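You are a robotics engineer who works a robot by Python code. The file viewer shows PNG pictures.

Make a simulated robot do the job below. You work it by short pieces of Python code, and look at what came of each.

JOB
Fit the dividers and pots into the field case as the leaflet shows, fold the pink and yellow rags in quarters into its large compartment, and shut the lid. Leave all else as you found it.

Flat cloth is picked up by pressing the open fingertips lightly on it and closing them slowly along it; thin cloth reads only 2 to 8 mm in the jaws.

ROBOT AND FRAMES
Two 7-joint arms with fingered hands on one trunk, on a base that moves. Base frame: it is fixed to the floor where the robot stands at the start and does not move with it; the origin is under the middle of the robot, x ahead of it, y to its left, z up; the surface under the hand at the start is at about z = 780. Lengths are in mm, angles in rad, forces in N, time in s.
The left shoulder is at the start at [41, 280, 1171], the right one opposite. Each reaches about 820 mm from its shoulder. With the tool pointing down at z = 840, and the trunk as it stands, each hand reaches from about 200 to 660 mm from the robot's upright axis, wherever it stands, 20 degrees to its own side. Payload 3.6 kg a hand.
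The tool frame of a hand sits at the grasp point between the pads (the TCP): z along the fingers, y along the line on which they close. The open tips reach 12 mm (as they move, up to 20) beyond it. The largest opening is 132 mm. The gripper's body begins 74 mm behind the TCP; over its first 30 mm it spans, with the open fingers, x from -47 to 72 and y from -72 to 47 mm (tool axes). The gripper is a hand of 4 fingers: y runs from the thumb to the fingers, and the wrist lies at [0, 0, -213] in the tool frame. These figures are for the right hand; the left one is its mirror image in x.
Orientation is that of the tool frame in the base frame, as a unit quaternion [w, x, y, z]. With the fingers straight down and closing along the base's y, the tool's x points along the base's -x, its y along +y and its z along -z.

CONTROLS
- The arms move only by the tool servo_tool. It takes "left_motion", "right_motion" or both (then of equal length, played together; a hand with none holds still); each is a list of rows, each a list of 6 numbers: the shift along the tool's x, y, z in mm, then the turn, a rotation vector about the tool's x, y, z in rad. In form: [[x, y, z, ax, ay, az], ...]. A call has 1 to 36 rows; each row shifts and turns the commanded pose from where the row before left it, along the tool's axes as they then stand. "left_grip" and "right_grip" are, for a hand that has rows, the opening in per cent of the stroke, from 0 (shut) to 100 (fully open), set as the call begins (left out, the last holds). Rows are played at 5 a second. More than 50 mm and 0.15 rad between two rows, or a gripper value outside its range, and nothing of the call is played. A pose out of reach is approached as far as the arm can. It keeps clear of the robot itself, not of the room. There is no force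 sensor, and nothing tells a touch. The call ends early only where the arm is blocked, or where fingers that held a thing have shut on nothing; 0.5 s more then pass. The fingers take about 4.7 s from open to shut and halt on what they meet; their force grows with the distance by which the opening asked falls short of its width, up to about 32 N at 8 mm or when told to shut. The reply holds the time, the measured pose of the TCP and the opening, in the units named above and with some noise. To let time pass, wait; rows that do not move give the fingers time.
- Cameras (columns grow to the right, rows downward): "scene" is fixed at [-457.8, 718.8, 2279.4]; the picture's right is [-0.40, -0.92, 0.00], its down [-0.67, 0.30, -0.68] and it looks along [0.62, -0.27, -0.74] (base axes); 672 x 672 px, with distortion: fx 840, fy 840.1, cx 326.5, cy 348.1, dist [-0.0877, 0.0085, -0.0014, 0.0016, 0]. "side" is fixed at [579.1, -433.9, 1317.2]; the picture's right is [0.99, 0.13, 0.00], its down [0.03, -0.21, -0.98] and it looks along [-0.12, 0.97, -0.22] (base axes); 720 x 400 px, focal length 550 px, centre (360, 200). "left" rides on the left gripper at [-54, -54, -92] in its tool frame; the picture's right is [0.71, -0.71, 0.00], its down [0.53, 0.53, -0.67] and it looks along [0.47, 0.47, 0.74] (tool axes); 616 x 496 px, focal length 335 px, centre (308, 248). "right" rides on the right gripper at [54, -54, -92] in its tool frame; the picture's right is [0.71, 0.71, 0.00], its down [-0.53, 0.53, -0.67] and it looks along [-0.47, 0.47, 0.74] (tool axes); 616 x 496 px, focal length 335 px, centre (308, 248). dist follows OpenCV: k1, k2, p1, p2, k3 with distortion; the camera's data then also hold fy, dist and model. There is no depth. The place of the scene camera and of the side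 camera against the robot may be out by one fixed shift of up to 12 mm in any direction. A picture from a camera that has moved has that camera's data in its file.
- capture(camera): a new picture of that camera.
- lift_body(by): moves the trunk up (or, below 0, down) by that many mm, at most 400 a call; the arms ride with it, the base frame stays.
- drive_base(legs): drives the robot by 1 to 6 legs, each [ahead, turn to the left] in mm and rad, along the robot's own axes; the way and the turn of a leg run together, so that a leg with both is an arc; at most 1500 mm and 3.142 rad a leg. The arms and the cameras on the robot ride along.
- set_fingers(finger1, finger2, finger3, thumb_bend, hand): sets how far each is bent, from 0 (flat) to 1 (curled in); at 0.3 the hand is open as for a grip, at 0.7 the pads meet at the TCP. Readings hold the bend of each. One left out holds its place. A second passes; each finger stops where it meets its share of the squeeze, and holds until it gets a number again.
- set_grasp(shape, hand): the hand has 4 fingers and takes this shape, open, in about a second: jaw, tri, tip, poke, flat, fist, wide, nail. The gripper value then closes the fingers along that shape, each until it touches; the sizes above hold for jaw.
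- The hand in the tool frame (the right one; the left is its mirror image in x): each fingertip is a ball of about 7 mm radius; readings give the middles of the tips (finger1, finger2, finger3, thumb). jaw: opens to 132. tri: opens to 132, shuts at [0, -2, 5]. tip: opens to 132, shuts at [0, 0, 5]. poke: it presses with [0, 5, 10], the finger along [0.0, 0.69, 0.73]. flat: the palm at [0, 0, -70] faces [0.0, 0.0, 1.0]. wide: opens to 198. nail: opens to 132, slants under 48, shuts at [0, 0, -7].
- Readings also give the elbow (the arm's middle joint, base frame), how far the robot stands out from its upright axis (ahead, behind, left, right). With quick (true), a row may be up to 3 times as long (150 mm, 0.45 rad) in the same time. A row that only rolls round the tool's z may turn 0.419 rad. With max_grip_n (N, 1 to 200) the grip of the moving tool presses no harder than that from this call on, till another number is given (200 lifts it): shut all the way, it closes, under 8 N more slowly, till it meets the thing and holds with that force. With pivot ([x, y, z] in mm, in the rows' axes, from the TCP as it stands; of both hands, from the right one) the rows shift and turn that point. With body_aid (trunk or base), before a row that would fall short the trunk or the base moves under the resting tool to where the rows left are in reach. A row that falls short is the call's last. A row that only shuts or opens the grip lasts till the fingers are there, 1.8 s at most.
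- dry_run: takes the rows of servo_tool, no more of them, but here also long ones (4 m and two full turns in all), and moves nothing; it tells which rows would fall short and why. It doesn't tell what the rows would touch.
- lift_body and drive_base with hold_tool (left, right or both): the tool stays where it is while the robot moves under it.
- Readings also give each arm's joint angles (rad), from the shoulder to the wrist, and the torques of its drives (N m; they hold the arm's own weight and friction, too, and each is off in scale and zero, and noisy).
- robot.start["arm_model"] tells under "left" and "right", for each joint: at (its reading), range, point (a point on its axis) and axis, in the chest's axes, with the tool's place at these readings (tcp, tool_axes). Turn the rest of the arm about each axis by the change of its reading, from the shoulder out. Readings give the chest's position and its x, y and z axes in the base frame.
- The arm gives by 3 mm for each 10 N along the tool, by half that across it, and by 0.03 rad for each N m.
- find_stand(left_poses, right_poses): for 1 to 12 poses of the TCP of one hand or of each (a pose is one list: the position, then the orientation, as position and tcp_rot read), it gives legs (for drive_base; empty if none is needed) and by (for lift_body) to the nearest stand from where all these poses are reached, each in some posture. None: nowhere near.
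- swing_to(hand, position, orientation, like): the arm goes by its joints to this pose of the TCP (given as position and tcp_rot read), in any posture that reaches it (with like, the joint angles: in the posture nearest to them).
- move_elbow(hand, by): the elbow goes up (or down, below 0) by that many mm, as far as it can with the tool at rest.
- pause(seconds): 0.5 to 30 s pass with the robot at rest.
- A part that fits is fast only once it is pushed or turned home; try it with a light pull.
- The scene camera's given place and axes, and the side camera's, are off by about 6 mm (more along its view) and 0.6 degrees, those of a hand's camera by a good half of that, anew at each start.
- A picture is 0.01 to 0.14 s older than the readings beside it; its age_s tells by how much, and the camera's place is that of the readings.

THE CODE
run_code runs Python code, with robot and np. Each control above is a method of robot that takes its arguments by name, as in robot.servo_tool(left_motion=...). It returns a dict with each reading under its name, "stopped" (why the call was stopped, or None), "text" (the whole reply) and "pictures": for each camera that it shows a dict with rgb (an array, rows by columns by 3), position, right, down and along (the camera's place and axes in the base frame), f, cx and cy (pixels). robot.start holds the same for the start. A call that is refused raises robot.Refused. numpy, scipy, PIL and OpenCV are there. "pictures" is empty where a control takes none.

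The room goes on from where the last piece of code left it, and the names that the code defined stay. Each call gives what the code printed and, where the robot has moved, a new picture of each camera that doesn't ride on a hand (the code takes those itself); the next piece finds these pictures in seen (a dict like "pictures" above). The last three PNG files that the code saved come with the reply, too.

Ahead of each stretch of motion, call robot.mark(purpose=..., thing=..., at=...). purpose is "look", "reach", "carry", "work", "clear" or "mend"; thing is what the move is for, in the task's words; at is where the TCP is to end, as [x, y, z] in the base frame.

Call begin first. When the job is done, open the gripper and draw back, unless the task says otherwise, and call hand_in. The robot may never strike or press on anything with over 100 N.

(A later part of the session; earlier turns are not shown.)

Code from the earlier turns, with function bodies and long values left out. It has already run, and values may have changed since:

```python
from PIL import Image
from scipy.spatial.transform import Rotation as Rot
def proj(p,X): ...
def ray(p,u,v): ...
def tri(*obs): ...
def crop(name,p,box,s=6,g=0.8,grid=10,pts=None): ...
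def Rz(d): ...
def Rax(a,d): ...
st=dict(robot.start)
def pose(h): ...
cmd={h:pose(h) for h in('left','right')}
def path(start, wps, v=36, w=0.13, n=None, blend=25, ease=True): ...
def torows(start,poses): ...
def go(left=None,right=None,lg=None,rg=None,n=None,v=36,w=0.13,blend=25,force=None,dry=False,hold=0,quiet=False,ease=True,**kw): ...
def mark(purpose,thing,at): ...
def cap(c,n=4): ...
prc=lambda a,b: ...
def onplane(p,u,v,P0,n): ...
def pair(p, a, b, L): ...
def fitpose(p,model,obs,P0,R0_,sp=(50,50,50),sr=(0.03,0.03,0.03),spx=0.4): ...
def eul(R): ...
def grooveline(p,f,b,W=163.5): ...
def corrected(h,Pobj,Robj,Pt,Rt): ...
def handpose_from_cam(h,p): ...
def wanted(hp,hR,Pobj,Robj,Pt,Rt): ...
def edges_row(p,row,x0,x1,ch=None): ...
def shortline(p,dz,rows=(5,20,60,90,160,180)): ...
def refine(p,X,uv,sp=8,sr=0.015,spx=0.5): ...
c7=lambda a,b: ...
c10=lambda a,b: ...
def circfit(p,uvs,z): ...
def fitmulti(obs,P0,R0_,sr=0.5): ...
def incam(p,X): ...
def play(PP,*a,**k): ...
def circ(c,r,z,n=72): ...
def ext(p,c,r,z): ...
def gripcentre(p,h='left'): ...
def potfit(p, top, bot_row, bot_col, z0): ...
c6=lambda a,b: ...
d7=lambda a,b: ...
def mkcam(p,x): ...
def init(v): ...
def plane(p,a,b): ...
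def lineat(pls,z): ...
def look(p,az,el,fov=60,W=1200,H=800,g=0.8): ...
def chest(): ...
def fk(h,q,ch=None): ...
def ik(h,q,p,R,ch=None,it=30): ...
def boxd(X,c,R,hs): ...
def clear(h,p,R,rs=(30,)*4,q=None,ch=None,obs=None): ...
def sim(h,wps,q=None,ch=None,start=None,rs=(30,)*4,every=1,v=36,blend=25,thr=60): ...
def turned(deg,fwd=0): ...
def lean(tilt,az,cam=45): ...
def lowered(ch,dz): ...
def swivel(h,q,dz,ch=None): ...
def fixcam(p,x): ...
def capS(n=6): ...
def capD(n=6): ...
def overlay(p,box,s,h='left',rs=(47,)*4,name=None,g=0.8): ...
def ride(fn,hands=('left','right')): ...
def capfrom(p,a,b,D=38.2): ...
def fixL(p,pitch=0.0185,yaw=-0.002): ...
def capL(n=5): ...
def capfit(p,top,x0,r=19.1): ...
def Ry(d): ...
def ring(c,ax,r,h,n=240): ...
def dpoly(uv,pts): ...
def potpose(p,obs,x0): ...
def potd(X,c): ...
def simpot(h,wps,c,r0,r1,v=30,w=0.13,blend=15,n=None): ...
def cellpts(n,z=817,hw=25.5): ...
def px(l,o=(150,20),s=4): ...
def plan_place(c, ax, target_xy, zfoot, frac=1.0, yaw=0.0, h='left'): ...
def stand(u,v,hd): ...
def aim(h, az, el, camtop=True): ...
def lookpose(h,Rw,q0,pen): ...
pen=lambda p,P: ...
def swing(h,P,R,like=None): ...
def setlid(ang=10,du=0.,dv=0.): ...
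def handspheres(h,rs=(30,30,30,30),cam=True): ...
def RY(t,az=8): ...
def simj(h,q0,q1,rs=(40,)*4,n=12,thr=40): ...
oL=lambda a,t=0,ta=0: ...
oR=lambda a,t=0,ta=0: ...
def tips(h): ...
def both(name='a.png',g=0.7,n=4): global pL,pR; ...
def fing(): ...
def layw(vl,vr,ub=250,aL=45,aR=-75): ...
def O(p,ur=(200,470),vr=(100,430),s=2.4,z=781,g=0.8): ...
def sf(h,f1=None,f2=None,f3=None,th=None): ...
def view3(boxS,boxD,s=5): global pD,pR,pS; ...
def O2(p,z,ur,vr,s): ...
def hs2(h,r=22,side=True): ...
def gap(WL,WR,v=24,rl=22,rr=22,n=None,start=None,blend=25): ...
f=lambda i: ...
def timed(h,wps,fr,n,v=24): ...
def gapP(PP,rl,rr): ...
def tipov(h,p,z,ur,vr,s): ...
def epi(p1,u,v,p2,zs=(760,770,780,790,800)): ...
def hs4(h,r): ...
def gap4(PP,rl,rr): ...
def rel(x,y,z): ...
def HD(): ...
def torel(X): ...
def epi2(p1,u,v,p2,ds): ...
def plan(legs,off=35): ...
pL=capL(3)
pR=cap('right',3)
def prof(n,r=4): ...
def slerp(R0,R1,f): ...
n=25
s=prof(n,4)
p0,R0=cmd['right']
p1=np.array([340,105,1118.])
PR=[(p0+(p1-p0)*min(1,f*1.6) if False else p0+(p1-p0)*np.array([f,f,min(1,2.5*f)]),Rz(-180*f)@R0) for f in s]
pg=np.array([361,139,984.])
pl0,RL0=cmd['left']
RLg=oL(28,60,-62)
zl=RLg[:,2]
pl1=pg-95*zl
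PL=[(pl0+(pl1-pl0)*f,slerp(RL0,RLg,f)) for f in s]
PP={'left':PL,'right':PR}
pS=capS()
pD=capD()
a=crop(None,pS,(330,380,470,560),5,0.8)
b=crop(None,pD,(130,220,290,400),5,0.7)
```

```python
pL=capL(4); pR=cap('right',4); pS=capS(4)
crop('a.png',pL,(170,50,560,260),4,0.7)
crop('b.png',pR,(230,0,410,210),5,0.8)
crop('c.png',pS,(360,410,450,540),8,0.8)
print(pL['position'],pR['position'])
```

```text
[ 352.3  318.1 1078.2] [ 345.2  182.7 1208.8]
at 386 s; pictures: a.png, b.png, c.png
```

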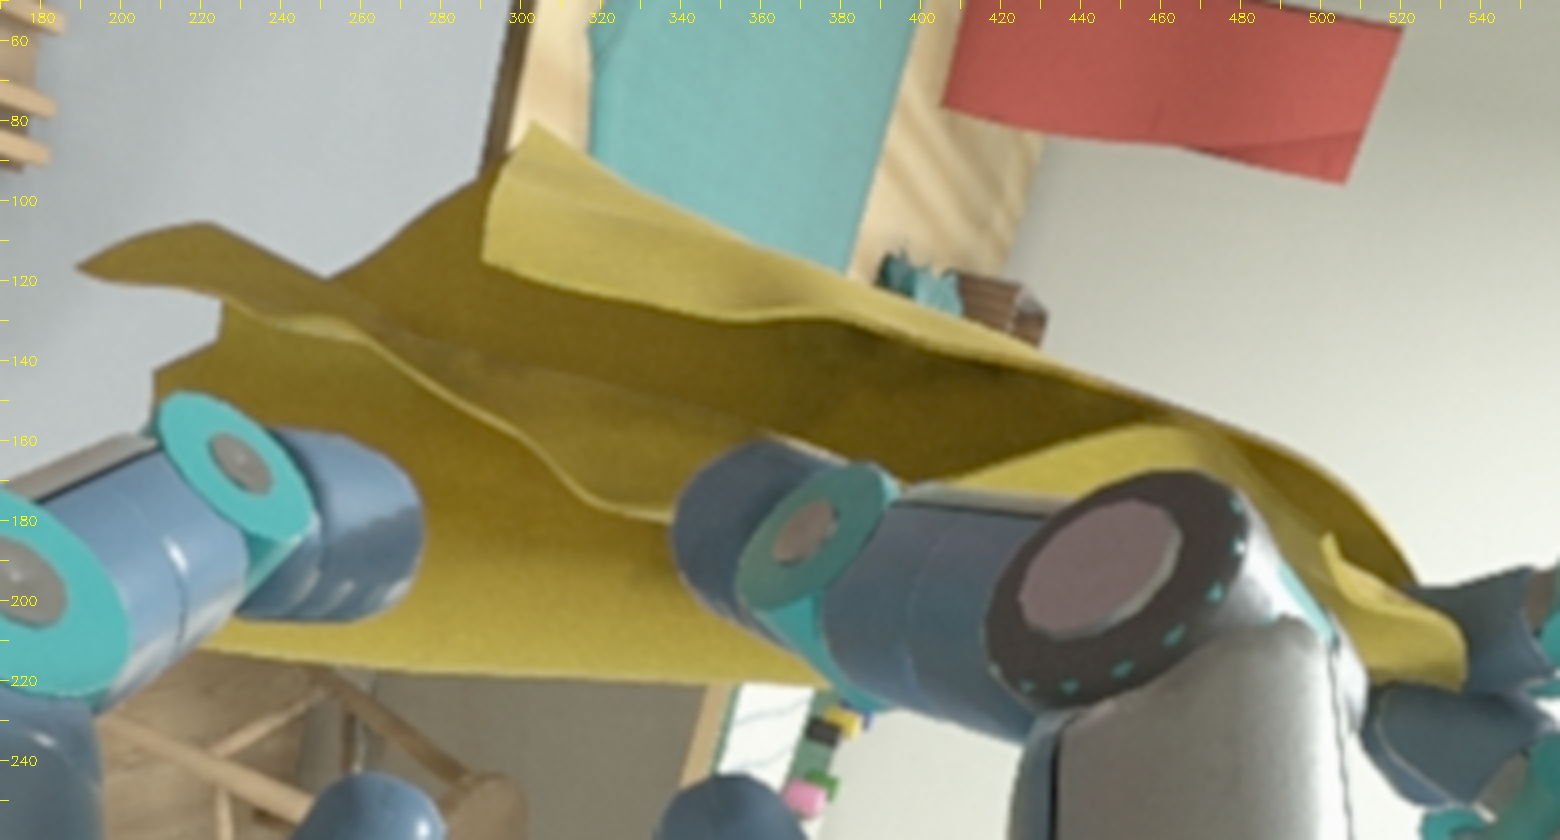

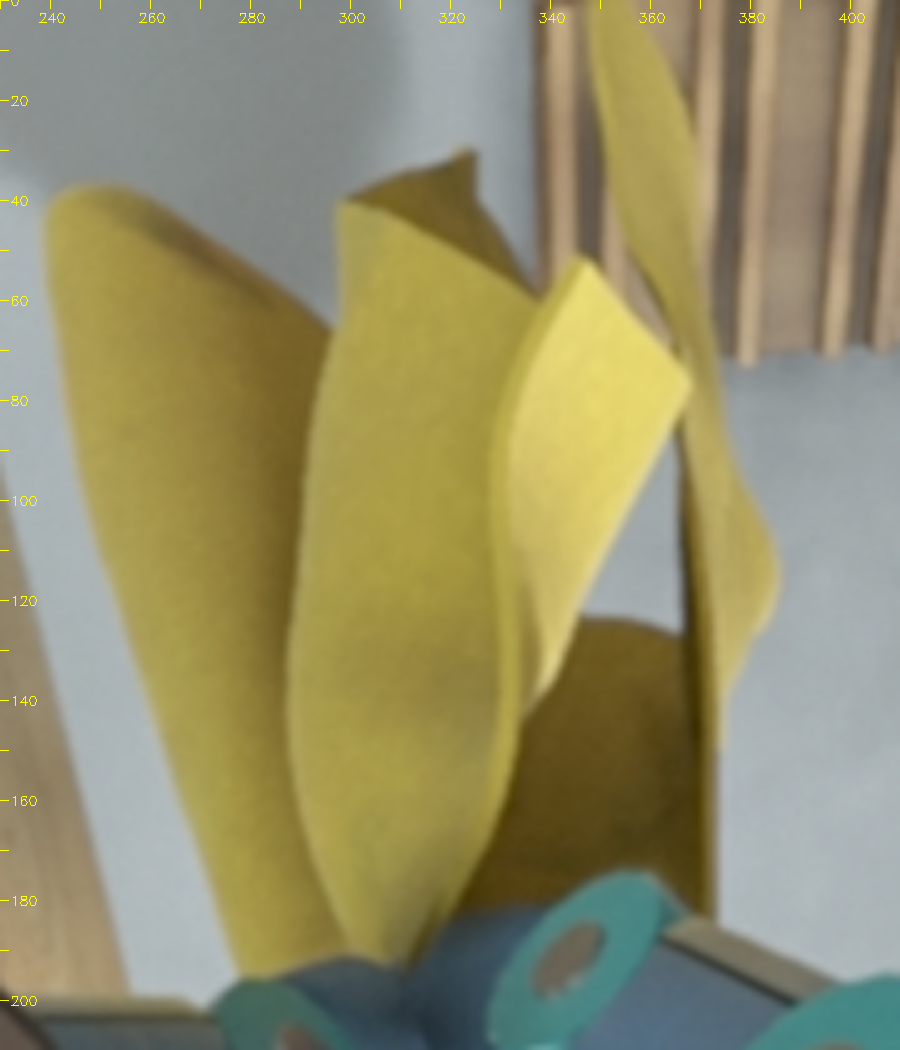

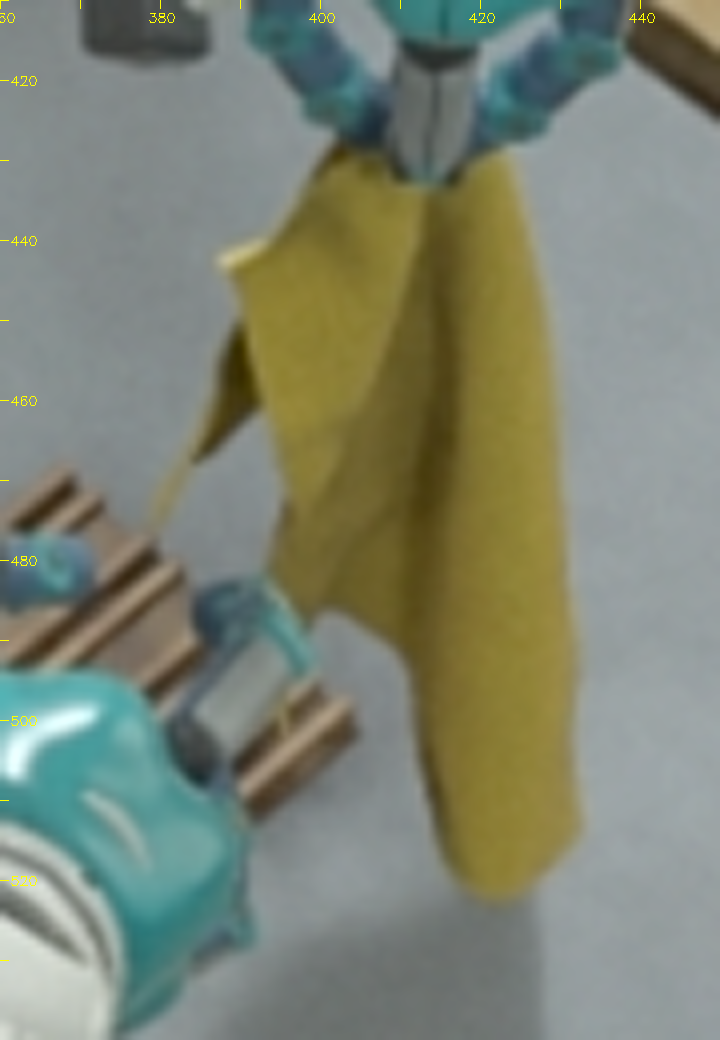

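```python
pD=capD(4)
print('K1 L+S',tri((pL,290,115),(pS,378,478)))
print('K1 L+R',tri((pL,290,115),(pR,348,-8)))
for d in (170,180,190,200,210):
    X=pL['position']+ray(pL,290,115)*d; print(d,X,proj(pR,X[None]).round(1),proj(pS,X[None]).round(1))
print('F',tri((pL,303,80),(pR,386,115)), tri((pL,303,80),(pD,251,385)))
for uv in [(320,124),(350,130),(380,129),(420,140),(293,100),(340,100)]:
    print(uv,[( (pL['position']+ray(pL,*uv)*d).round().tolist(),proj(pR,(pL['position']+ray(pL,*uv)*d)[None])[0].round().tolist()) for d in (170,185,200,215,230,245)])
print('K4',tri((pL,189,117),(pR,323,30)))
print('K4 fold',tri((pL,316,176),(pR,297,41)))
```

```text
K1 L+S (array([365.6, 159.5, 980.3]), [1.5, 1.5])
K1 L+R (array([365.9, 160. , 981.5]), [0.9, 0.9])
170 [365.6 173.5 989.8] [[350.7 -40.3]] [[372.7 478.8]]
180 [366.3 165.  984.6] [[351.2 -19.6]] [[375.5 477.5]]
190 [367.1 156.5 979.4] [[351.6  -1. ]] [[378.2 476.1]]
200 [367.9 148.  974.2] [[352.   15.8]] [[380.9 474.8]]
210 [368.7 139.5 969. ] [[352.4  31. ]] [[383.6 473.5]]
F (array([401. ,  71.8, 932.6]), [0.7, 0.7]) (array([400.6,  62.4, 926.8]), [3.0, 3.0])
(320, 124) [([365.0, 166.0, 1003.0], [352.0, -19.0]), ([366.0, 153.0, 996.0], [353.0, 12.0]), ([367.0, 140.0, 989.0], [353.0, 38.0]), ([368.0, 126.0, 983.0], [354.0, 61.0]), ([369.0, 113.0, 976.0], [354.0, 81.0]), ([371.0, 99.0, 969.0], [355.0, 99.0])]
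(350, 130) [([366.0, 160.0, 1016.0], [356.0, -1.0]), ([367.0, 147.0, 1010.0], [357.0, 31.0]), ([368.0, 133.0, 1005.0], [357.0, 59.0]), ([369.0, 119.0, 999.0], [358.0, 83.0]), ([370.0, 105.0, 994.0], [358.0, 104.0]), ([371.0, 91.0, 988.0], [359.0, 122.0])]
(380, 129) [([369.0, 156.0, 1029.0], [366.0, 14.0]), ([370.0, 142.0, 1024.0], [367.0, 48.0]), ([372.0, 128.0, 1020.0], [368.0, 77.0]), ([373.0, 113.0, 1016.0], [369.0, 102.0]), ([375.0, 99.0, 1011.0], [369.0, 123.0]), ([376.0, 85.0, 1007.0], [370.0, 143.0])]
(420, 140) [([368.0, 152.0, 1047.0], [370.0, 35.0]), ([370.0, 137.0, 1044.0], [371.0, 71.0]), ([371.0, 122.0, 1042.0], [371.0, 102.0]), ([372.0, 108.0, 1039.0], [372.0, 129.0]), ([374.0, 93.0, 1036.0], [373.0, 153.0]), ([375.0, 78.0, 1034.0], [373.0, 173.0])]
(293, 100) [([372.0, 174.0, 990.0], [364.0, -43.0]), ([374.0, 161.0, 982.0], [365.0, -13.0]), ([376.0, 149.0, 975.0], [366.0, 13.0]), ([377.0, 136.0, 967.0], [366.0, 36.0]), ([379.0, 123.0, 959.0], [367.0, 55.0]), ([381.0, 111.0, 951.0], [367.0, 72.0])]
(340, 100) [([377.0, 165.0, 1009.0], [379.0, -17.0]), ([379.0, 151.0, 1003.0], [380.0, 16.0]), ([381.0, 138.0, 997.0], [381.0, 43.0]), ([384.0, 124.0, 991.0], [381.0, 66.0]), ([386.0, 111.0, 985.0], [382.0, 87.0]), ([388.0, 97.0, 979.0], [382.0, 105.0])]
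K4 (array([353.9, 125.4, 875.9]), [0.8, 0.8])
K4 fold (array([337.5, 141.9, 995.4]), [1.8, 1.8])
at 386 s; pictures: none, as the robot has not moved
```

```python
RLg=oL(3,70,-87); zl=RLg[:,2]
ptip=np.array([371,133,983.]); pg=ptip-5*zl
w1=np.array([364,186,1001.])
print(pg,zl)
q=sim('left',[(w1,RLg),(pg,RLg)],v=18,blend=15)
P=path(cmd['left'],[(w1,RLg),(pg,RLg)],v=18,w=0.1,blend=15)
gap4({'left':P,'right':[cmd['right']]*len(P)},22,7)
for p,R in P: print((p+np.array([[-21,0,5],[0,21,5],[21,0,5],[0,-21,5]])@R.T).round().tolist())
```

```text
[370.8 137.7 984.7] [ 0.  -0.9 -0.3]
0 [ 328.  208. 1028.] elb [ 110.  631. 1141.] q [1.09, 1.12, -1.11, 2.23, -1.76, 0.48, 0.85] e0.000 {}
1 [ 338.  202. 1020.] elb [ 119.  624. 1133.] q [1.09, 1.08, -1.13, 2.11, -1.37, 0.44, 0.38] e0.000 {}
2 [ 349.  195. 1012.] elb [ 126.  610. 1100.] q [1.0, 0.98, -1.03, 1.97, -1.12, 0.57, 0.03] e0.000 {}
3 [ 359.  188. 1004.] elb [ 136.  591. 1072.] q [0.95, 0.87, -0.96, 1.82, -0.99, 0.72, -0.21] e0.000 {}
4 [365. 176. 998.] elb [ 146.  576. 1061.] q [0.95, 0.81, -0.95, 1.74, -0.96, 0.77, -0.28] e0.000 {}
5 [367. 161. 993.] elb [ 153.  566. 1058.] q [0.96, 0.77, -0.97, 1.73, -0.98, 0.75, -0.27] e0.000 {}
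6 [370. 145. 987.] elb [ 161.  556. 1055.] q [0.98, 0.73, -1.0, 1.71, -1.01, 0.72, -0.26] e0.000 {}
7 [371. 138. 985.] elb [ 164.  550. 1053.] q [0.99, 0.71, -1.01, 1.69, -1.02, 0.71, -0.25] e0.000 {}
[88, 90, 91, 93, 95, 93, 86, 81, 79]
[[339.0, 218.0, 1013.0], [312.0, 205.0, 1013.0], [318.0, 192.0, 1039.0], [345.0, 205.0, 1039.0]]
[[348.0, 211.0, 1007.0], [320.0, 201.0, 1007.0], [325.0, 188.0, 1033.0], [353.0, 199.0, 1033.0]]
[[357.0, 204.0, 1000.0], [328.0, 196.0, 1001.0], [332.0, 184.0, 1028.0], [361.0, 192.0, 1027.0]]
[[366.0, 197.0, 994.0], [337.0, 192.0, 994.0], [339.0, 181.0, 1022.0], [368.0, 186.0, 1022.0]]
[[375.0, 190.0, 988.0], [345.0, 187.0, 988.0], [346.0, 176.0, 1016.0], [376.0, 179.0, 1016.0]]
[[380.0, 178.0, 982.0], [350.0, 177.0, 982.0], [351.0, 166.0, 1010.0], [380.0, 168.0, 1010.0]]
[[382.0, 163.0, 977.0], [353.0, 161.0, 977.0], [353.0, 151.0, 1005.0], [383.0, 152.0, 1005.0]]
[[384.0, 147.0, 972.0], [355.0, 145.0, 972.0], [355.0, 135.0, 1000.0], [385.0, 137.0, 1000.0]]
[[386.0, 139.0, 969.0], [356.0, 137.0, 969.0], [356.0, 127.0, 997.0], [386.0, 129.0, 997.0]]
at 386 s; pictures: none, as the robot has not moved
```

```python
r=go(left=[(w1+[1,0,0],RLg),(pg,RLg)],v=16,w=0.08,blend=15,lg=23)
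both('a.png'); pS=capS(4); pD=capD(4)
a=crop(None,pS,(330,380,470,560),5,0.8); b=crop(None,pD,(150,220,310,400),5,0.7)
Image.fromarray(np.hstack([a,b])).save('b.png'); fing()
```

```text
left T [369.6 137.6 984.3] az 2.8 z [0.046, -0.938, -0.344] w 30.6 err [-1.2 -0.1 -0.4] 0.004 j [0.97, 0.7, -0.98, 1.7, -1.04, 0.73, -0.23] elb [ 162.9  549.6 1050.1]
t 388.7 stopped None
left [[-21.4, 0.1, 5.6], [-0.3, 22.4, 5.3], [22.0, -0.5, 5.4], [-0.4, -22.0, 5.2]] [12.7, 4.1, 4.7, 2.4, 0.3, -0.4, 0.0]
right [[6.5, 0.1, 6.1], [0.0, 6.7, 8.9], [-6.0, 0.6, 4.6], [-0.1, -3.6, 3.4]] [8.9, 2.9, 3.8, -3.4, 0.1, 0.1, 0.2]
at 391 s; pictures: scene, side, a.png, b.png
```

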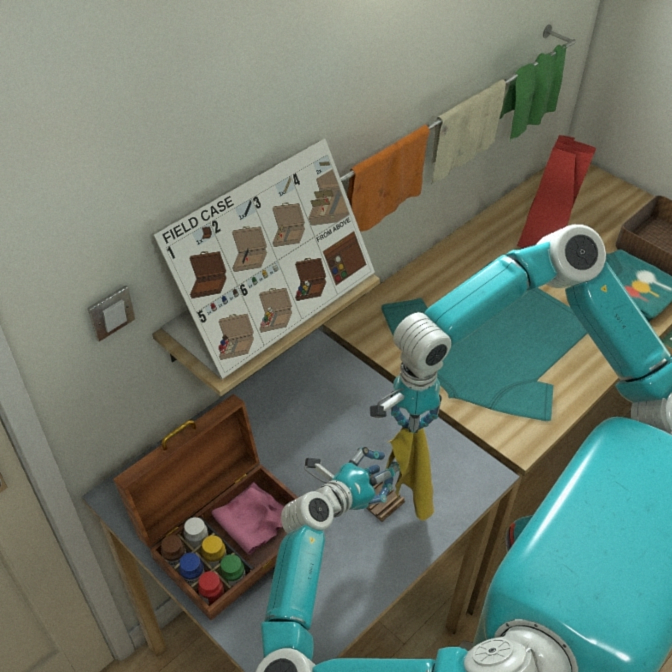

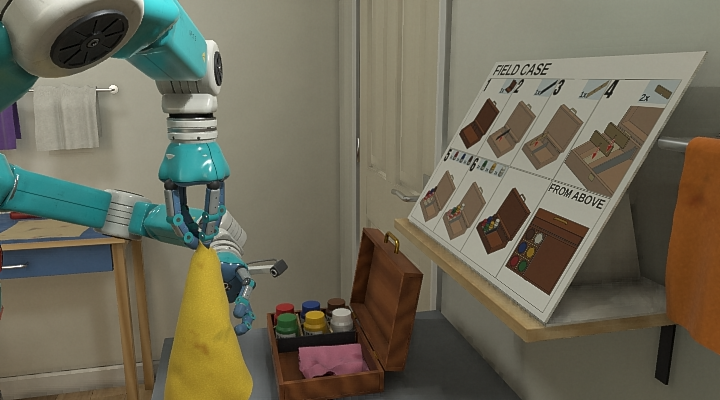

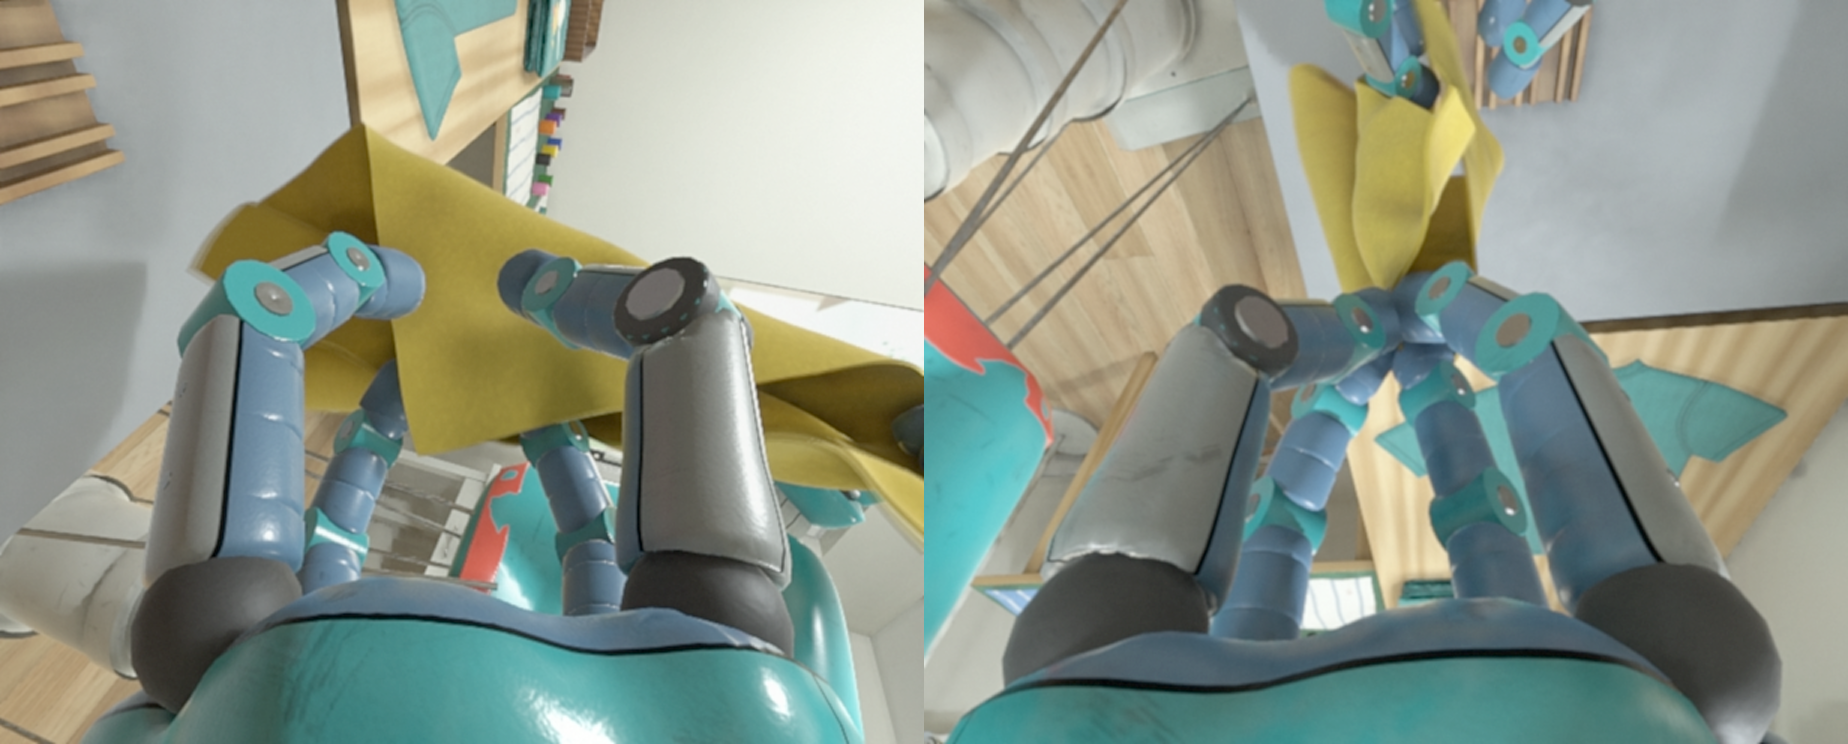

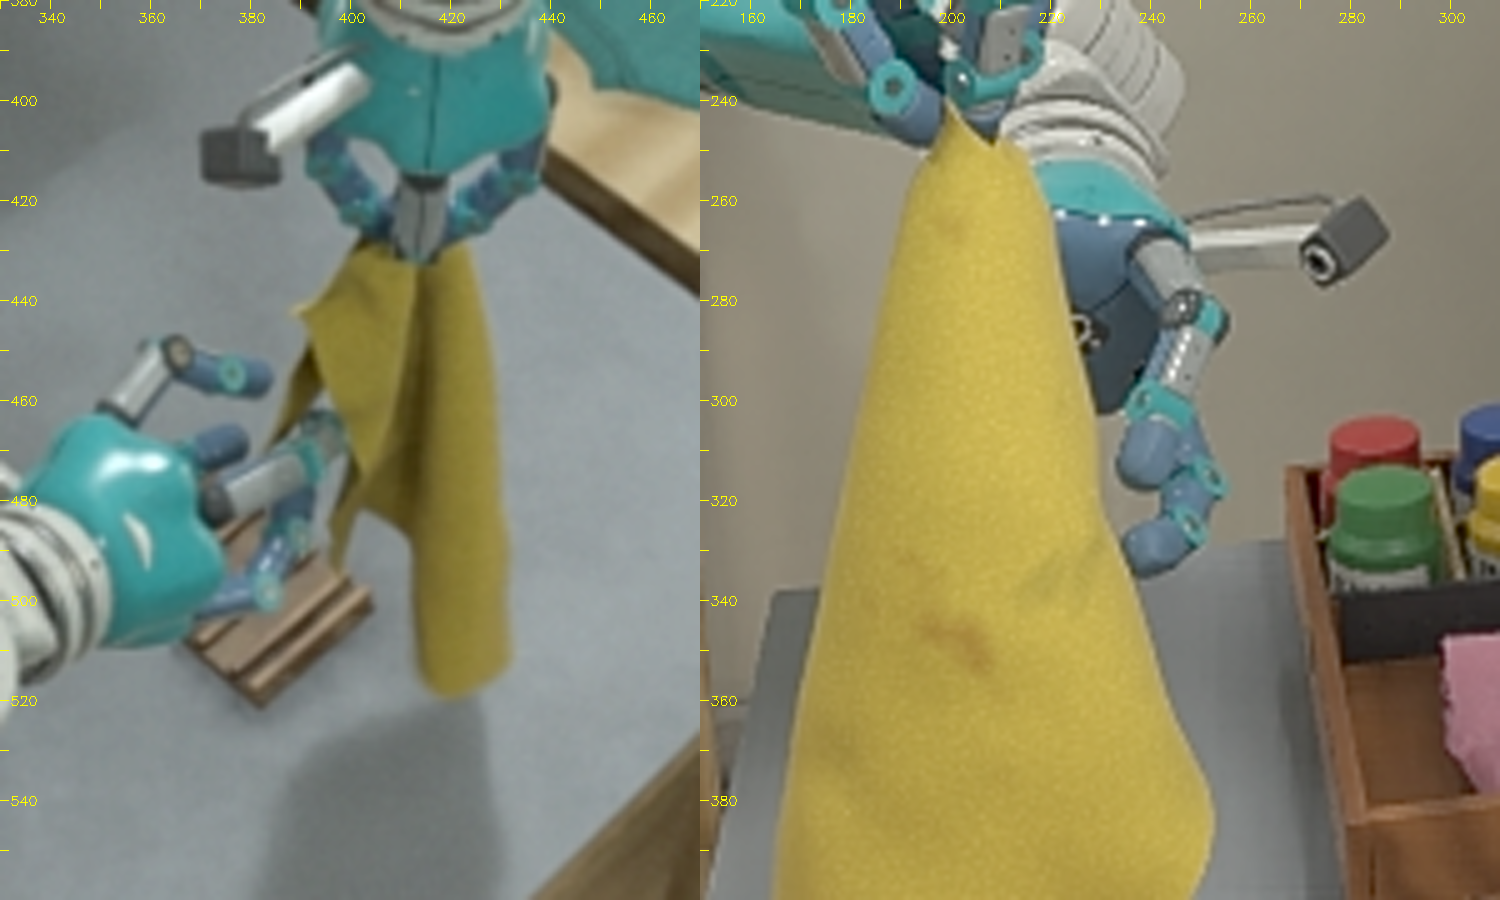

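```python
pL=capL(3); pR=cap('right',3)
crop('a.png',pL,(200,70,440,320),4,0.7)
p,R=pose('left'); c=p+5*R[:,2]; nrm=(R[:,0]+R[:,1])/np.sqrt(2)
print(c,nrm,proj(pL,c[None]))
for uv in [(278,302),(262,215),(247,100),(350,287),(414,272)]:
    print(uv,[onplane(pL,*uv,c+nrm*k,nrm)-c for k in (0,5)])
```

```text
[369.8 132.9 982.6] [-1. -0. -0.] [[307.5 234.6]]
(278, 302) [array([-1.6, 33. ,  2.8]), array([-6.4, 29.1,  0.8])]
(262, 215) [array([  0.3,  -5.5, -21.3]), array([ -4.4, -11.9, -24.9])]
(247, 100) [array([   6.4, -130.1,  -94.3]), array([   2.2, -144.6, -102.6])]
(350, 287) [array([-1. , 19.9, 21.4]), array([-5.8, 15.1, 20.6])]
(414, 272) [array([-0.3,  6.4, 39.2]), array([-5.1,  0.7, 39.6])]
at 391 s; pictures: a.png
```

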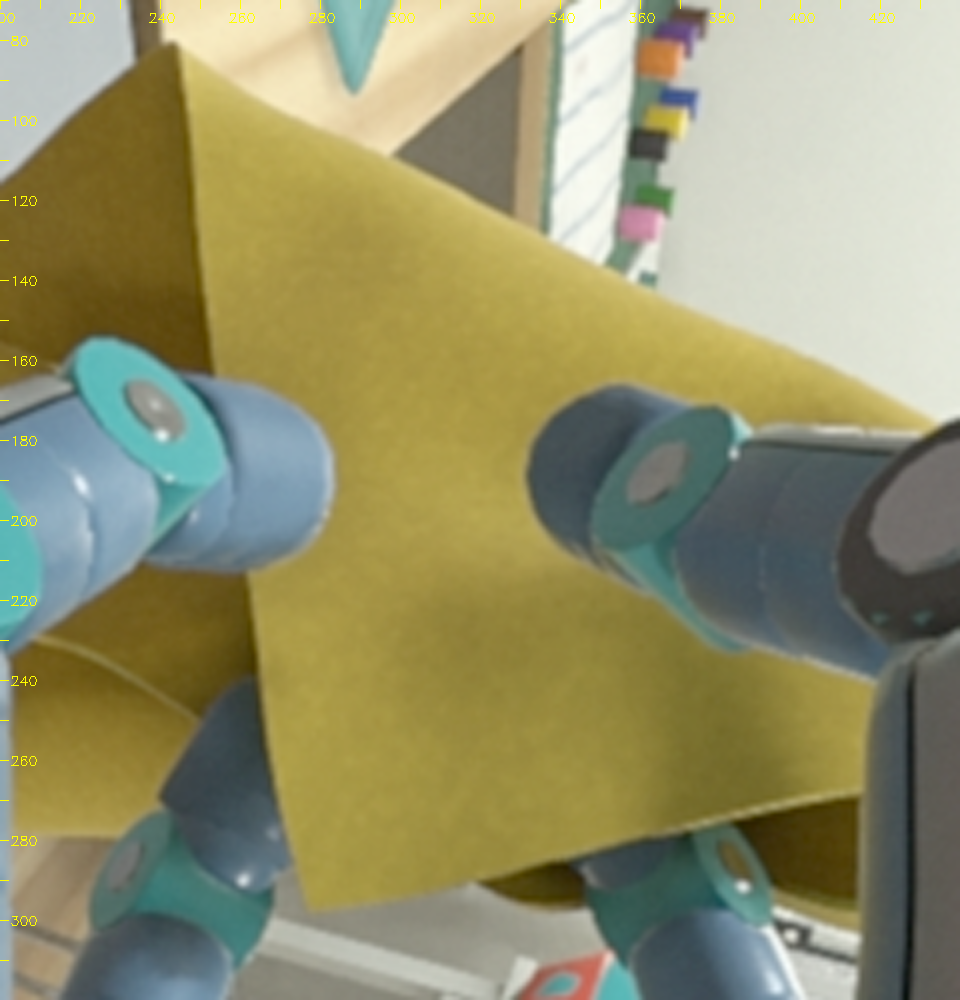

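```python
p,R=cmd['left']
r=play({'left':[(p+[0,0,1.0],R),(p+[0,0,2.0],R),(p+[0,0,2.0],R),(p+[0,0,2.0],R),(p+[0,0,2.0],R)]},lg=0,force=30)
both('a.png',n=3); fing()
```

```text
left T [369.9 138.  987. ] az 2.8 z [0.046, -0.938, -0.344] w 0.0 err [-0.8  0.3  0.3] 0.004 j [0.97, 0.7, -0.98, 1.7, -1.04, 0.73, -0.23] elb [ 162.8  549.4 1051.1]
t 392.9 stopped None
left [[-10.2, 0.0, 7.2], [-0.3, 9.3, 6.9], [9.0, 0.1, 10.4], [-0.2, -8.0, 7.4]] [12.6, 4.3, 4.8, 2.4, 0.4, -0.4, 0.1]
right [[6.5, 0.1, 6.1], [0.0, 6.7, 8.9], [-6.0, 0.6, 4.6], [-0.1, -3.6, 3.4]] [9.0, 3.1, 3.8, -3.5, 0.1, 0.0, 0.2]
at 393 s; pictures: scene, side, a.png
```

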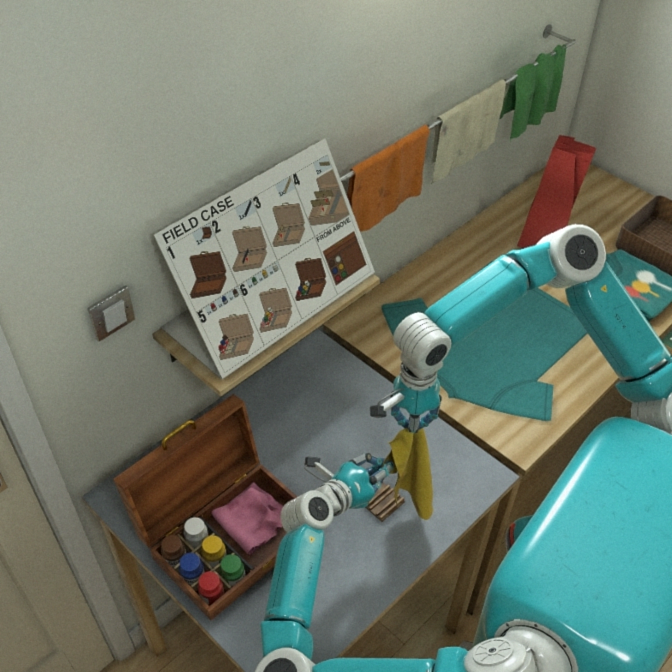

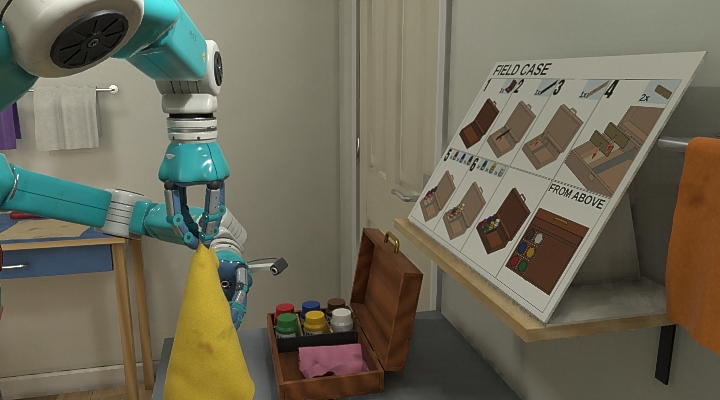

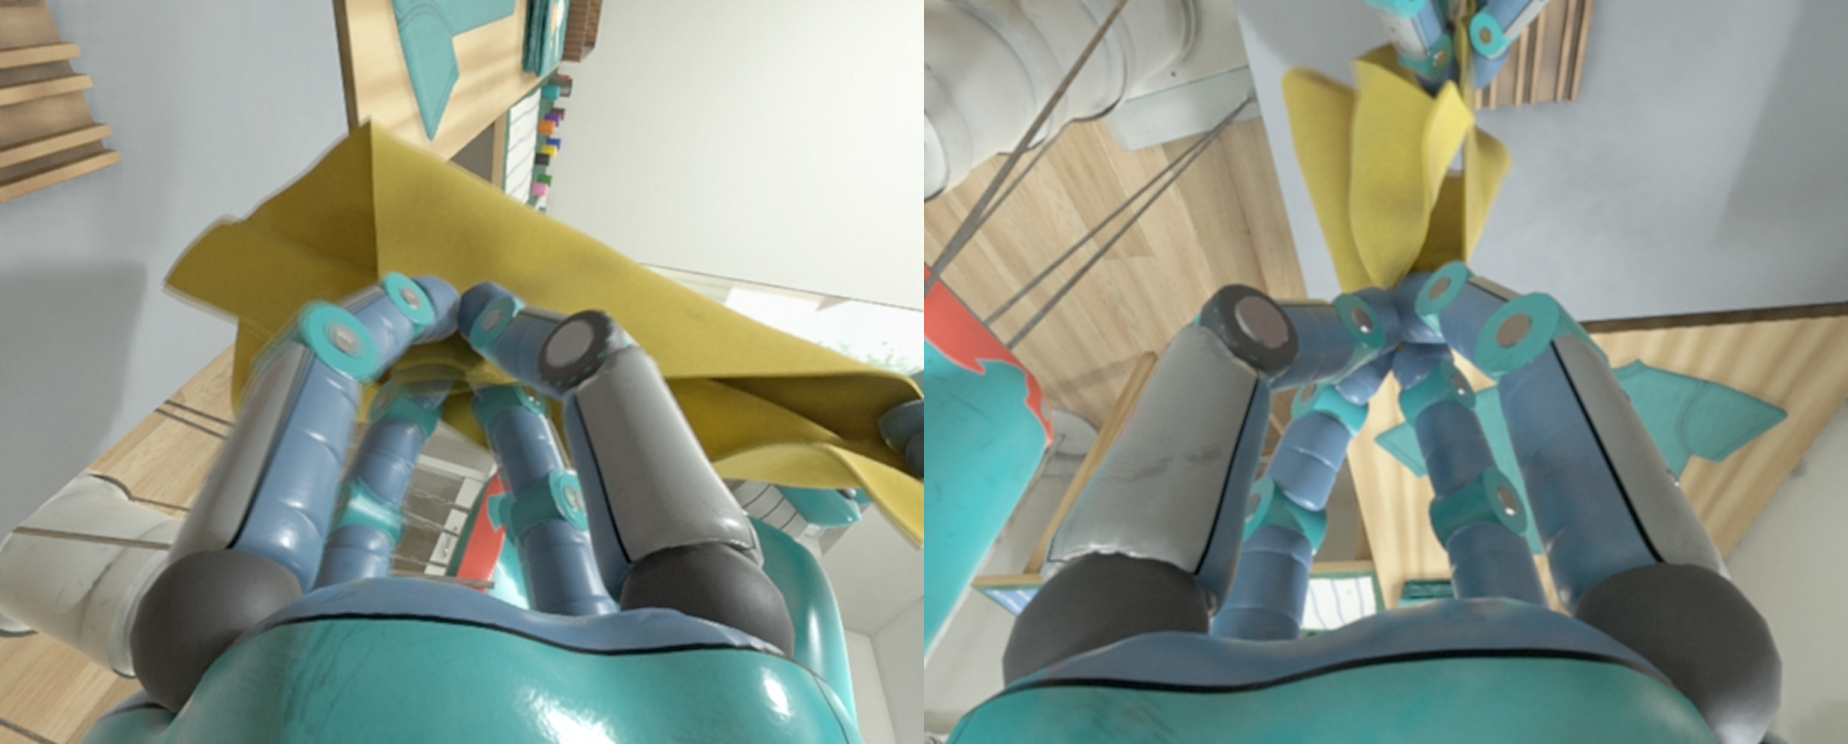

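```python
ims=[]
for i in range(2):
    pL=capL(1); ims.append(crop(None,pL,(200,120,440,360),3.5,0.7))
Image.fromarray(np.hstack(ims)).save('a.png')
pR=cap('right',1); crop('b.png',pR,(230,0,410,210),4,0.8)
r=robot.capture(camera='left'); print({k:r[k] for k in r if 'left_' in k or k=='time_s'})
```

```text
{}
at 395 s; pictures: a.png, b.png
```

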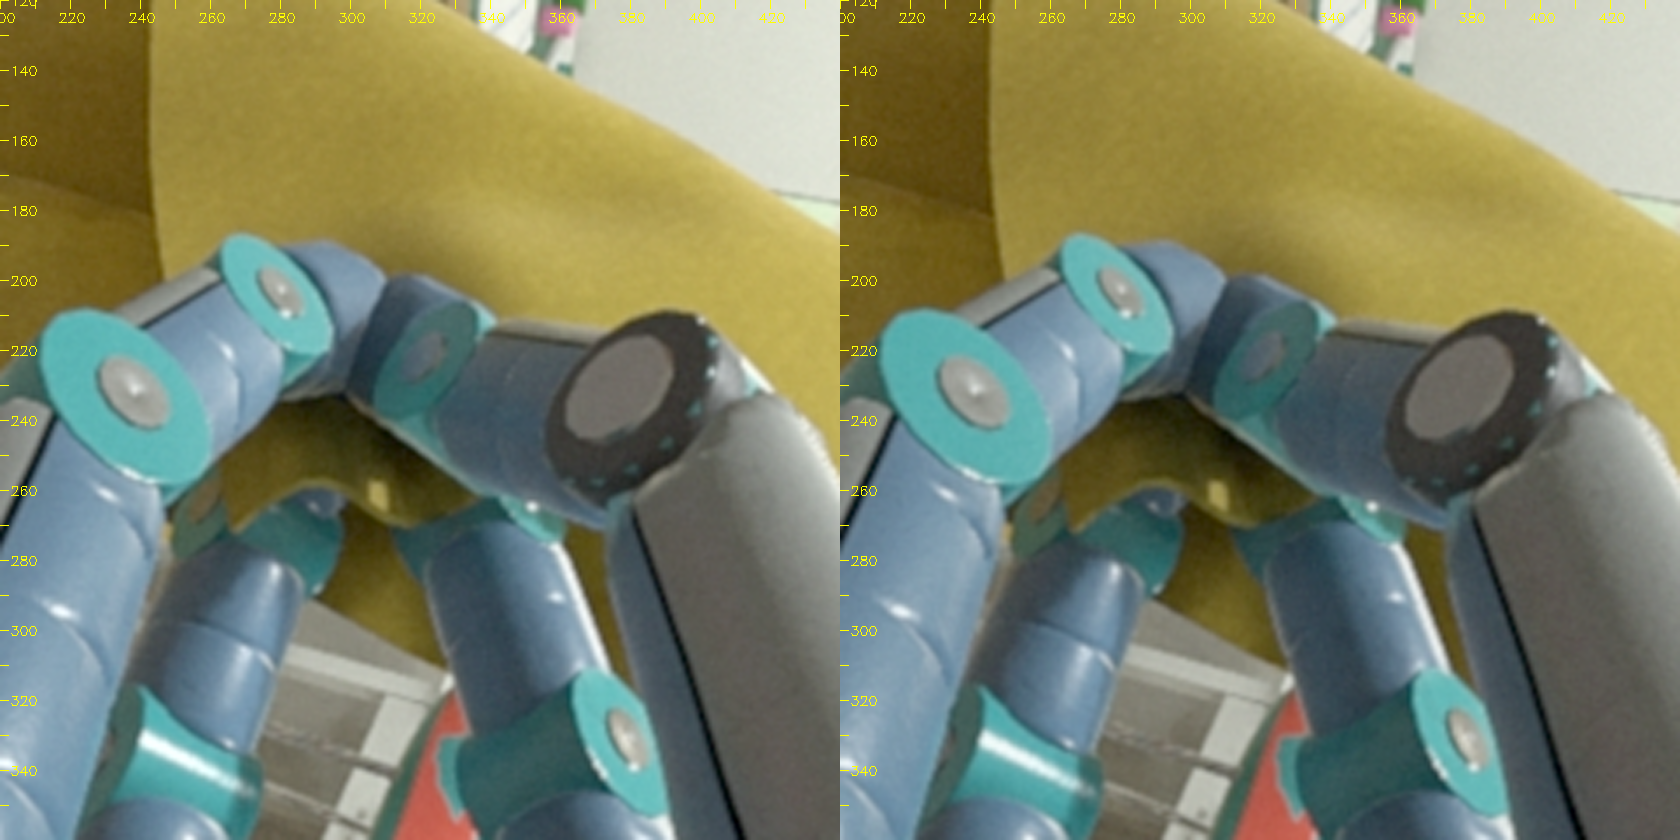

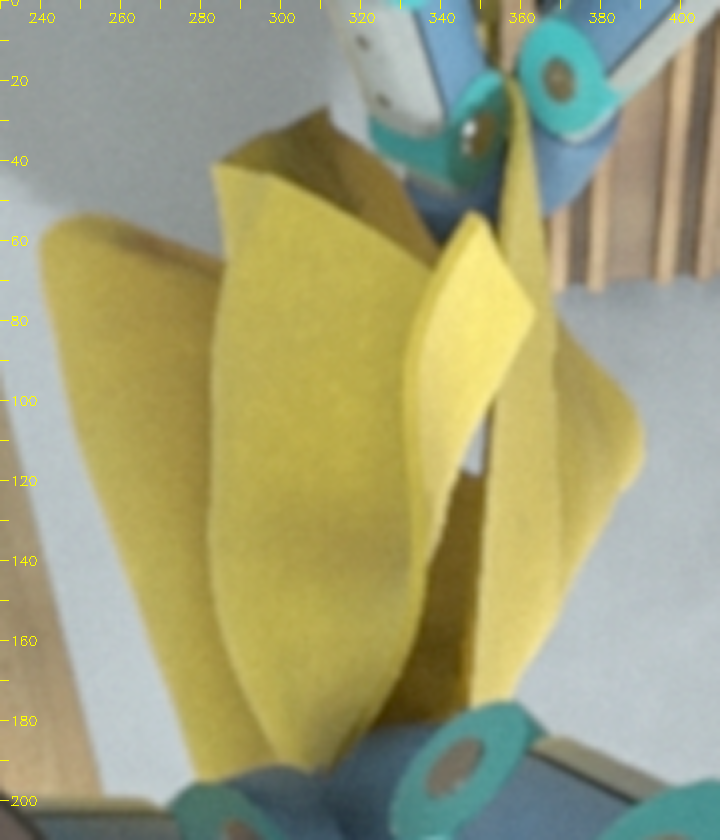

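```python
n=28; s=prof(n,4)
pr0,RR0=cmd['right']; pl0,RL0=cmd['left']
pr1=np.array([205,200,1052.]); d0=pl0-pr0; d1=np.array([0,150,0.])
RL1=oL(0,24,-90); RR1=oR(-90,8,90)
def sph(d0,d1,f):
    a=d0/np.linalg.norm(d0); b=d1/np.linalg.norm(d1); ax=np.cross(a,b); th=np.arcsin(min(1,np.linalg.norm(ax))) if a@b>0 else np.pi-np.arcsin(min(1,np.linalg.norm(ax)))
    return Rot.from_rotvec(ax/np.linalg.norm(ax)*th*f).apply(a)*(np.linalg.norm(d0)*(1-f**2)+np.linalg.norm(d1)*f**2)
PR=[];PL=[]
for f in s:
    p=pr0+(pr1-pr0)*np.array([f,f,f**1.5])
    Ry=Rz(184.7*f)@RR0
    PR.append((p,slerp(np.eye(3),RR1@(Rz(184.7)@RR0).T,f)@Ry))
    PL.append((p+sph(d0,d1,f),slerp(RL0,RL1,f)))
PP={'left':PL,'right':PR}
gap4(PP,7,7)
print([round(float(np.linalg.norm(a[0]-b[0]))) for a,b in zip(PL,PR)]); print([round(a[0][2]) for a in PL])
def simP(h,P,q=None,every=3):
    q=np.array(q if q is not None else st[h+'_joint angles'])
    for i,(p,R) in enumerate(P):
        q,e=ik(h,q,p,R)
        if i%every==0 or i==len(P)-1: print(h[0],i,p.round(),'elb',fk(h,q,None)[2][3].round(),np.round(q,2).tolist(),'e%.3f'%e,{k:x for k,x in clear(h,p,R,(8,)*4,q).items() if x[0]<50})
    return q
ql=simP('left',PL,every=5); qr=simP('right',PR,every=5)
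for h,q,P,v,tl,ta in (('left',ql,PL,355,24,-90),('right',qr,PR,200,8,90)):
    R=P[-1][1]; Rb=Rax([0,-1,0],30)@R
    print(Rb[:,2])
    simP(h,path(P[-1],[((190,v,930),R),((420,v,885),R),((372,v,888),R),((300,v,865),slerp(R,Rb,0.5)),((265,v,797),Rb)]),q)
r=robot.dry_run(**{h+'_motion':torows(cmd[h],PP[h]) for h in PP}); print(r['text'])
```

```text
[83, 84, 84, 85, 85, 86, 87, 88, 89, 91, 92, 93, 95, 97, 99, 98, 96, 93, 90, 88, 87, 87, 87, 89, 91, 93, 95, 96]
[139, 139, 139, 139, 139, 139, 139, 140, 140, 140, 140, 141, 141, 142, 142, 143, 143, 144, 144, 145, 146, 146, 147, 148, 149, 149, 150, 150]
[987, 988, 989, 990, 991, 993, 994, 996, 998, 1000, 1002, 1004, 1007, 1009, 1012, 1015, 1018, 1021, 1025, 1028, 1032, 1035, 1039, 1043, 1046, 1049, 1051, 1052]
l 0 [369. 140. 987.] elb [ 162.  551. 1052.] [0.97, 0.71, -0.98, 1.7, -1.05, 0.73, -0.23] e0.000 {}
l 5 [344. 186. 993.] elb [ 144.  590. 1088.] [1.01, 0.89, -1.01, 1.85, -1.08, 0.78, -0.12] e0.000 {}
l 10 [ 312.  236. 1002.] elb [ 117.  624. 1130.] [1.06, 1.07, -1.02, 2.0, -1.11, 0.86, -0.02] e0.000 {}
l 15 [ 279.  281. 1015.] elb [  87.  647. 1169.] [1.12, 1.24, -1.02, 2.13, -1.12, 0.96, 0.05] e0.000 {}
l 20 [ 244.  318. 1032.] elb [  57.  660. 1205.] [1.18, 1.39, -1.0, 2.25, -1.11, 1.08, 0.11] e0.000 {}
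l 25 [ 211.  346. 1049.] elb [  32.  665. 1232.] [1.26, 1.49, -0.98, 2.35, -1.09, 1.21, 0.18] e0.000 {}
l 27 [ 205.  350. 1052.] elb [  28.  666. 1236.] [1.27, 1.51, -0.98, 2.36, -1.09, 1.23, 0.19] e0.000 {}
r 0 [ 339.  106. 1118.] elb [ 273. -170. 1380.] [2.19, 0.68, -1.69, 1.67, 2.22, -1.34, 2.26] e0.000 {}
r 5 [ 316.  122. 1113.] elb [ 282. -166. 1367.] [2.14, 0.66, -1.58, 1.72, 2.15, -1.35, 1.83] e0.000 {}
r 10 [ 289.  141. 1103.] elb [ 292. -157. 1349.] [2.07, 0.62, -1.47, 1.78, 2.07, -1.36, 1.32] e0.000 {}
r 15 [ 262.  160. 1089.] elb [ 302. -142. 1328.] [2.0, 0.56, -1.39, 1.83, 1.98, -1.36, 0.81] e0.000 {}
r 20 [ 235.  179. 1073.] elb [ 309. -123. 1307.] [1.94, 0.48, -1.32, 1.87, 1.89, -1.36, 0.29] e0.000 {}
r 25 [ 209.  197. 1055.] elb [ 312. -102. 1286.] [1.89, 0.4, -1.29, 1.89, 1.8, -1.35, -0.22] e0.000 {}
r 27 [ 205.  200. 1052.] elb [ 312.  -98. 1283.] [1.88, 0.38, -1.28, 1.9, 1.79, -1.35, -0.3] e0.000 {}
[ 0.5 -0.4 -0.8]
l 0 [ 203.  351. 1035.] elb [  27.  667. 1230.] [1.23, 1.51, -1.0, 2.38, -1.14, 1.19, 0.18] e0.000 {}
l 3 [196. 355. 936.] elb [  29.  671. 1187.] [1.03, 1.45, -1.15, 2.4, -1.45, 1.03, 0.17] e0.000 {}
l 6 [291. 355. 910.] elb [  90.  644. 1152.] [1.08, 1.21, -1.18, 2.02, -1.42, 1.1, 0.01] e0.000 {}
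l 9 [394. 355. 890.] elb [ 152.  595. 1127.] [1.16, 0.95, -1.2, 1.54, -1.36, 1.19, -0.21] e0.000 {}
l 12 [343. 355. 879.] elb [ 110.  629. 1130.] [1.06, 1.1, -1.21, 1.86, -1.51, 1.02, -0.07] e0.000 {}
l 15 [273. 355. 812.] elb [  29.  661. 1093.] [0.71, 1.24, -1.26, 2.22, -2.36, 0.66, 0.31] e0.000 {'table': (17, 'hand53')}
l 16 [265. 355. 797.] elb [  14.  660. 1076.] [0.61, 1.23, -1.24, 2.22, -2.53, 0.63, 0.36] e0.000 {'table': (1, 'hand53')}
[ 0.5  0.1 -0.9]
r 0 [ 203.  200. 1035.] elb [ 314.  -96. 1274.] [1.86, 0.37, -1.31, 1.91, 1.75, -1.32, -0.28] e0.000 {}
r 3 [196. 200. 936.] elb [ 320.  -81. 1220.] [1.73, 0.28, -1.5, 1.93, 1.53, -1.19, -0.2] e0.000 {}
r 6 [291. 200. 910.] elb [ 329. -106. 1198.] [1.65, 0.34, -1.54, 1.68, 1.57, -1.16, -0.54] e0.000 {}
r 9 [394. 200. 890.] elb [ 328. -102. 1172.] [1.58, 0.3, -1.53, 1.29, 1.65, -1.18, -0.93] e0.000 {}
r 12 [343. 200. 879.] elb [ 328. -102. 1186.] [1.63, 0.32, -1.62, 1.56, 1.47, -1.1, -0.61] e0.000 {}
r 15 [273. 200. 812.] elb [ 302.  -35. 1164.] [1.65, 0.07, -1.87, 1.78, 0.92, -1.21, 0.07] e0.000 {'table': (19, 'hand0')}
r 16 [265. 200. 797.] elb [ 293.  -22. 1150.] [1.62, 0.01, -1.92, 1.77, 0.85, -1.26, 0.14] e0.000 {'table': (3, 'hand0')}
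every row is in reach
left fingertips at the last pose, as now bent (base frame): [[76.0, 402.0, 1043.0], [66.0, 399.0, 1041.0], [70.0, 390.0, 1044.0], [75.0, 396.0, 1047.0]]
right fingertips at the last pose, as now bent (base frame): [[121.0, 251.0, 1045.0], [118.0, 260.0, 1043.0], [126.0, 263.0, 1047.0], [127.0, 255.0, 1048.0]]
at 395 s; pictures: scene, side
```

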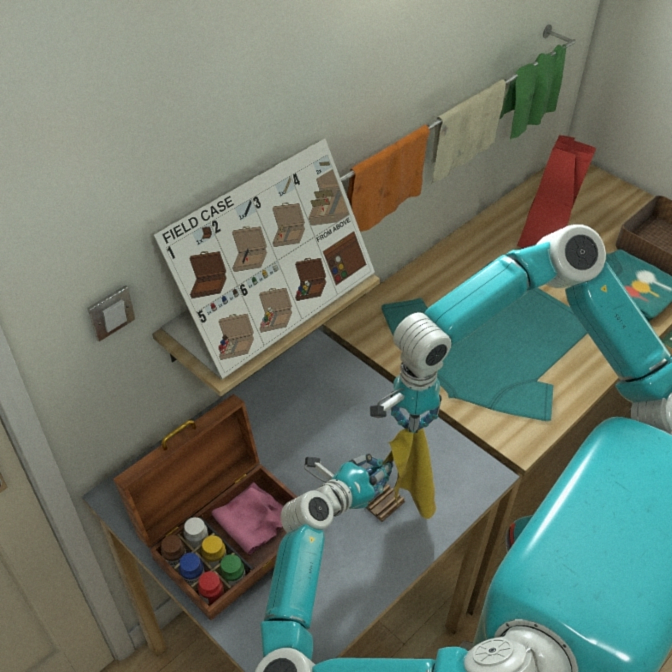

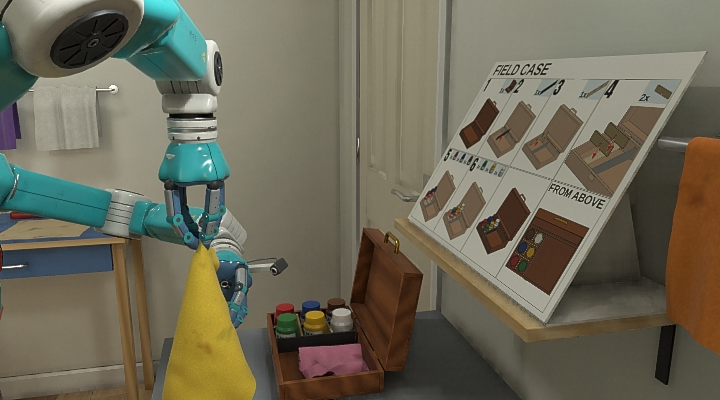

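```python
mark('work','yellow rag, spread for the first fold',(205,200,1052))
r=play(PP)
both('a.png',n=1); pS=capS(1); pD=capD(1)
a=crop(None,pS,(330,440,510,620),5,0.8); b=crop(None,pD,(40,220,240,400),5,0.7)
Image.fromarray(np.hstack([a,b])).save('b.png'); fing()
```

```text
left T [ 203.6  350.3 1051.2] az 0.2 z [0.007, -0.411, -0.912] w 0.0 err [-1.4  0.3 -0.8] 0.009 j [1.25, 1.52, -0.95, 2.37, -1.09, 1.23, 0.19] elb [  24.5  666.9 1235. ]
right T [ 203.9  199.1 1051.6] az -90.1 z [-0.002, 0.139, -0.99] w 0.0 err [-1.1 -0.9 -0.4] 0.003 j [1.88, 0.38, -1.28, 1.9, 1.79, -1.36, -0.29] elb [ 311.3  -98.3 1282.1]
t 401.0 stopped None
left [[-5.9, 0.0, 6.1], [-0.4, 8.9, 8.1], [5.6, 0.5, 8.8], [0.5, -4.4, 5.0]] [8.1, 4.1, 4.0, -0.8, 0.0, -0.2, 0.0]
right [[6.5, 0.1, 6.1], [0.5, 6.8, 9.6], [-4.4, -0.2, 4.0], [-0.1, -3.6, 3.4]] [8.4, 3.1, 4.4, -1.2, 0.0, 0.2, 0.2]
at 402 s; pictures: scene, side, a.png, b.png
```

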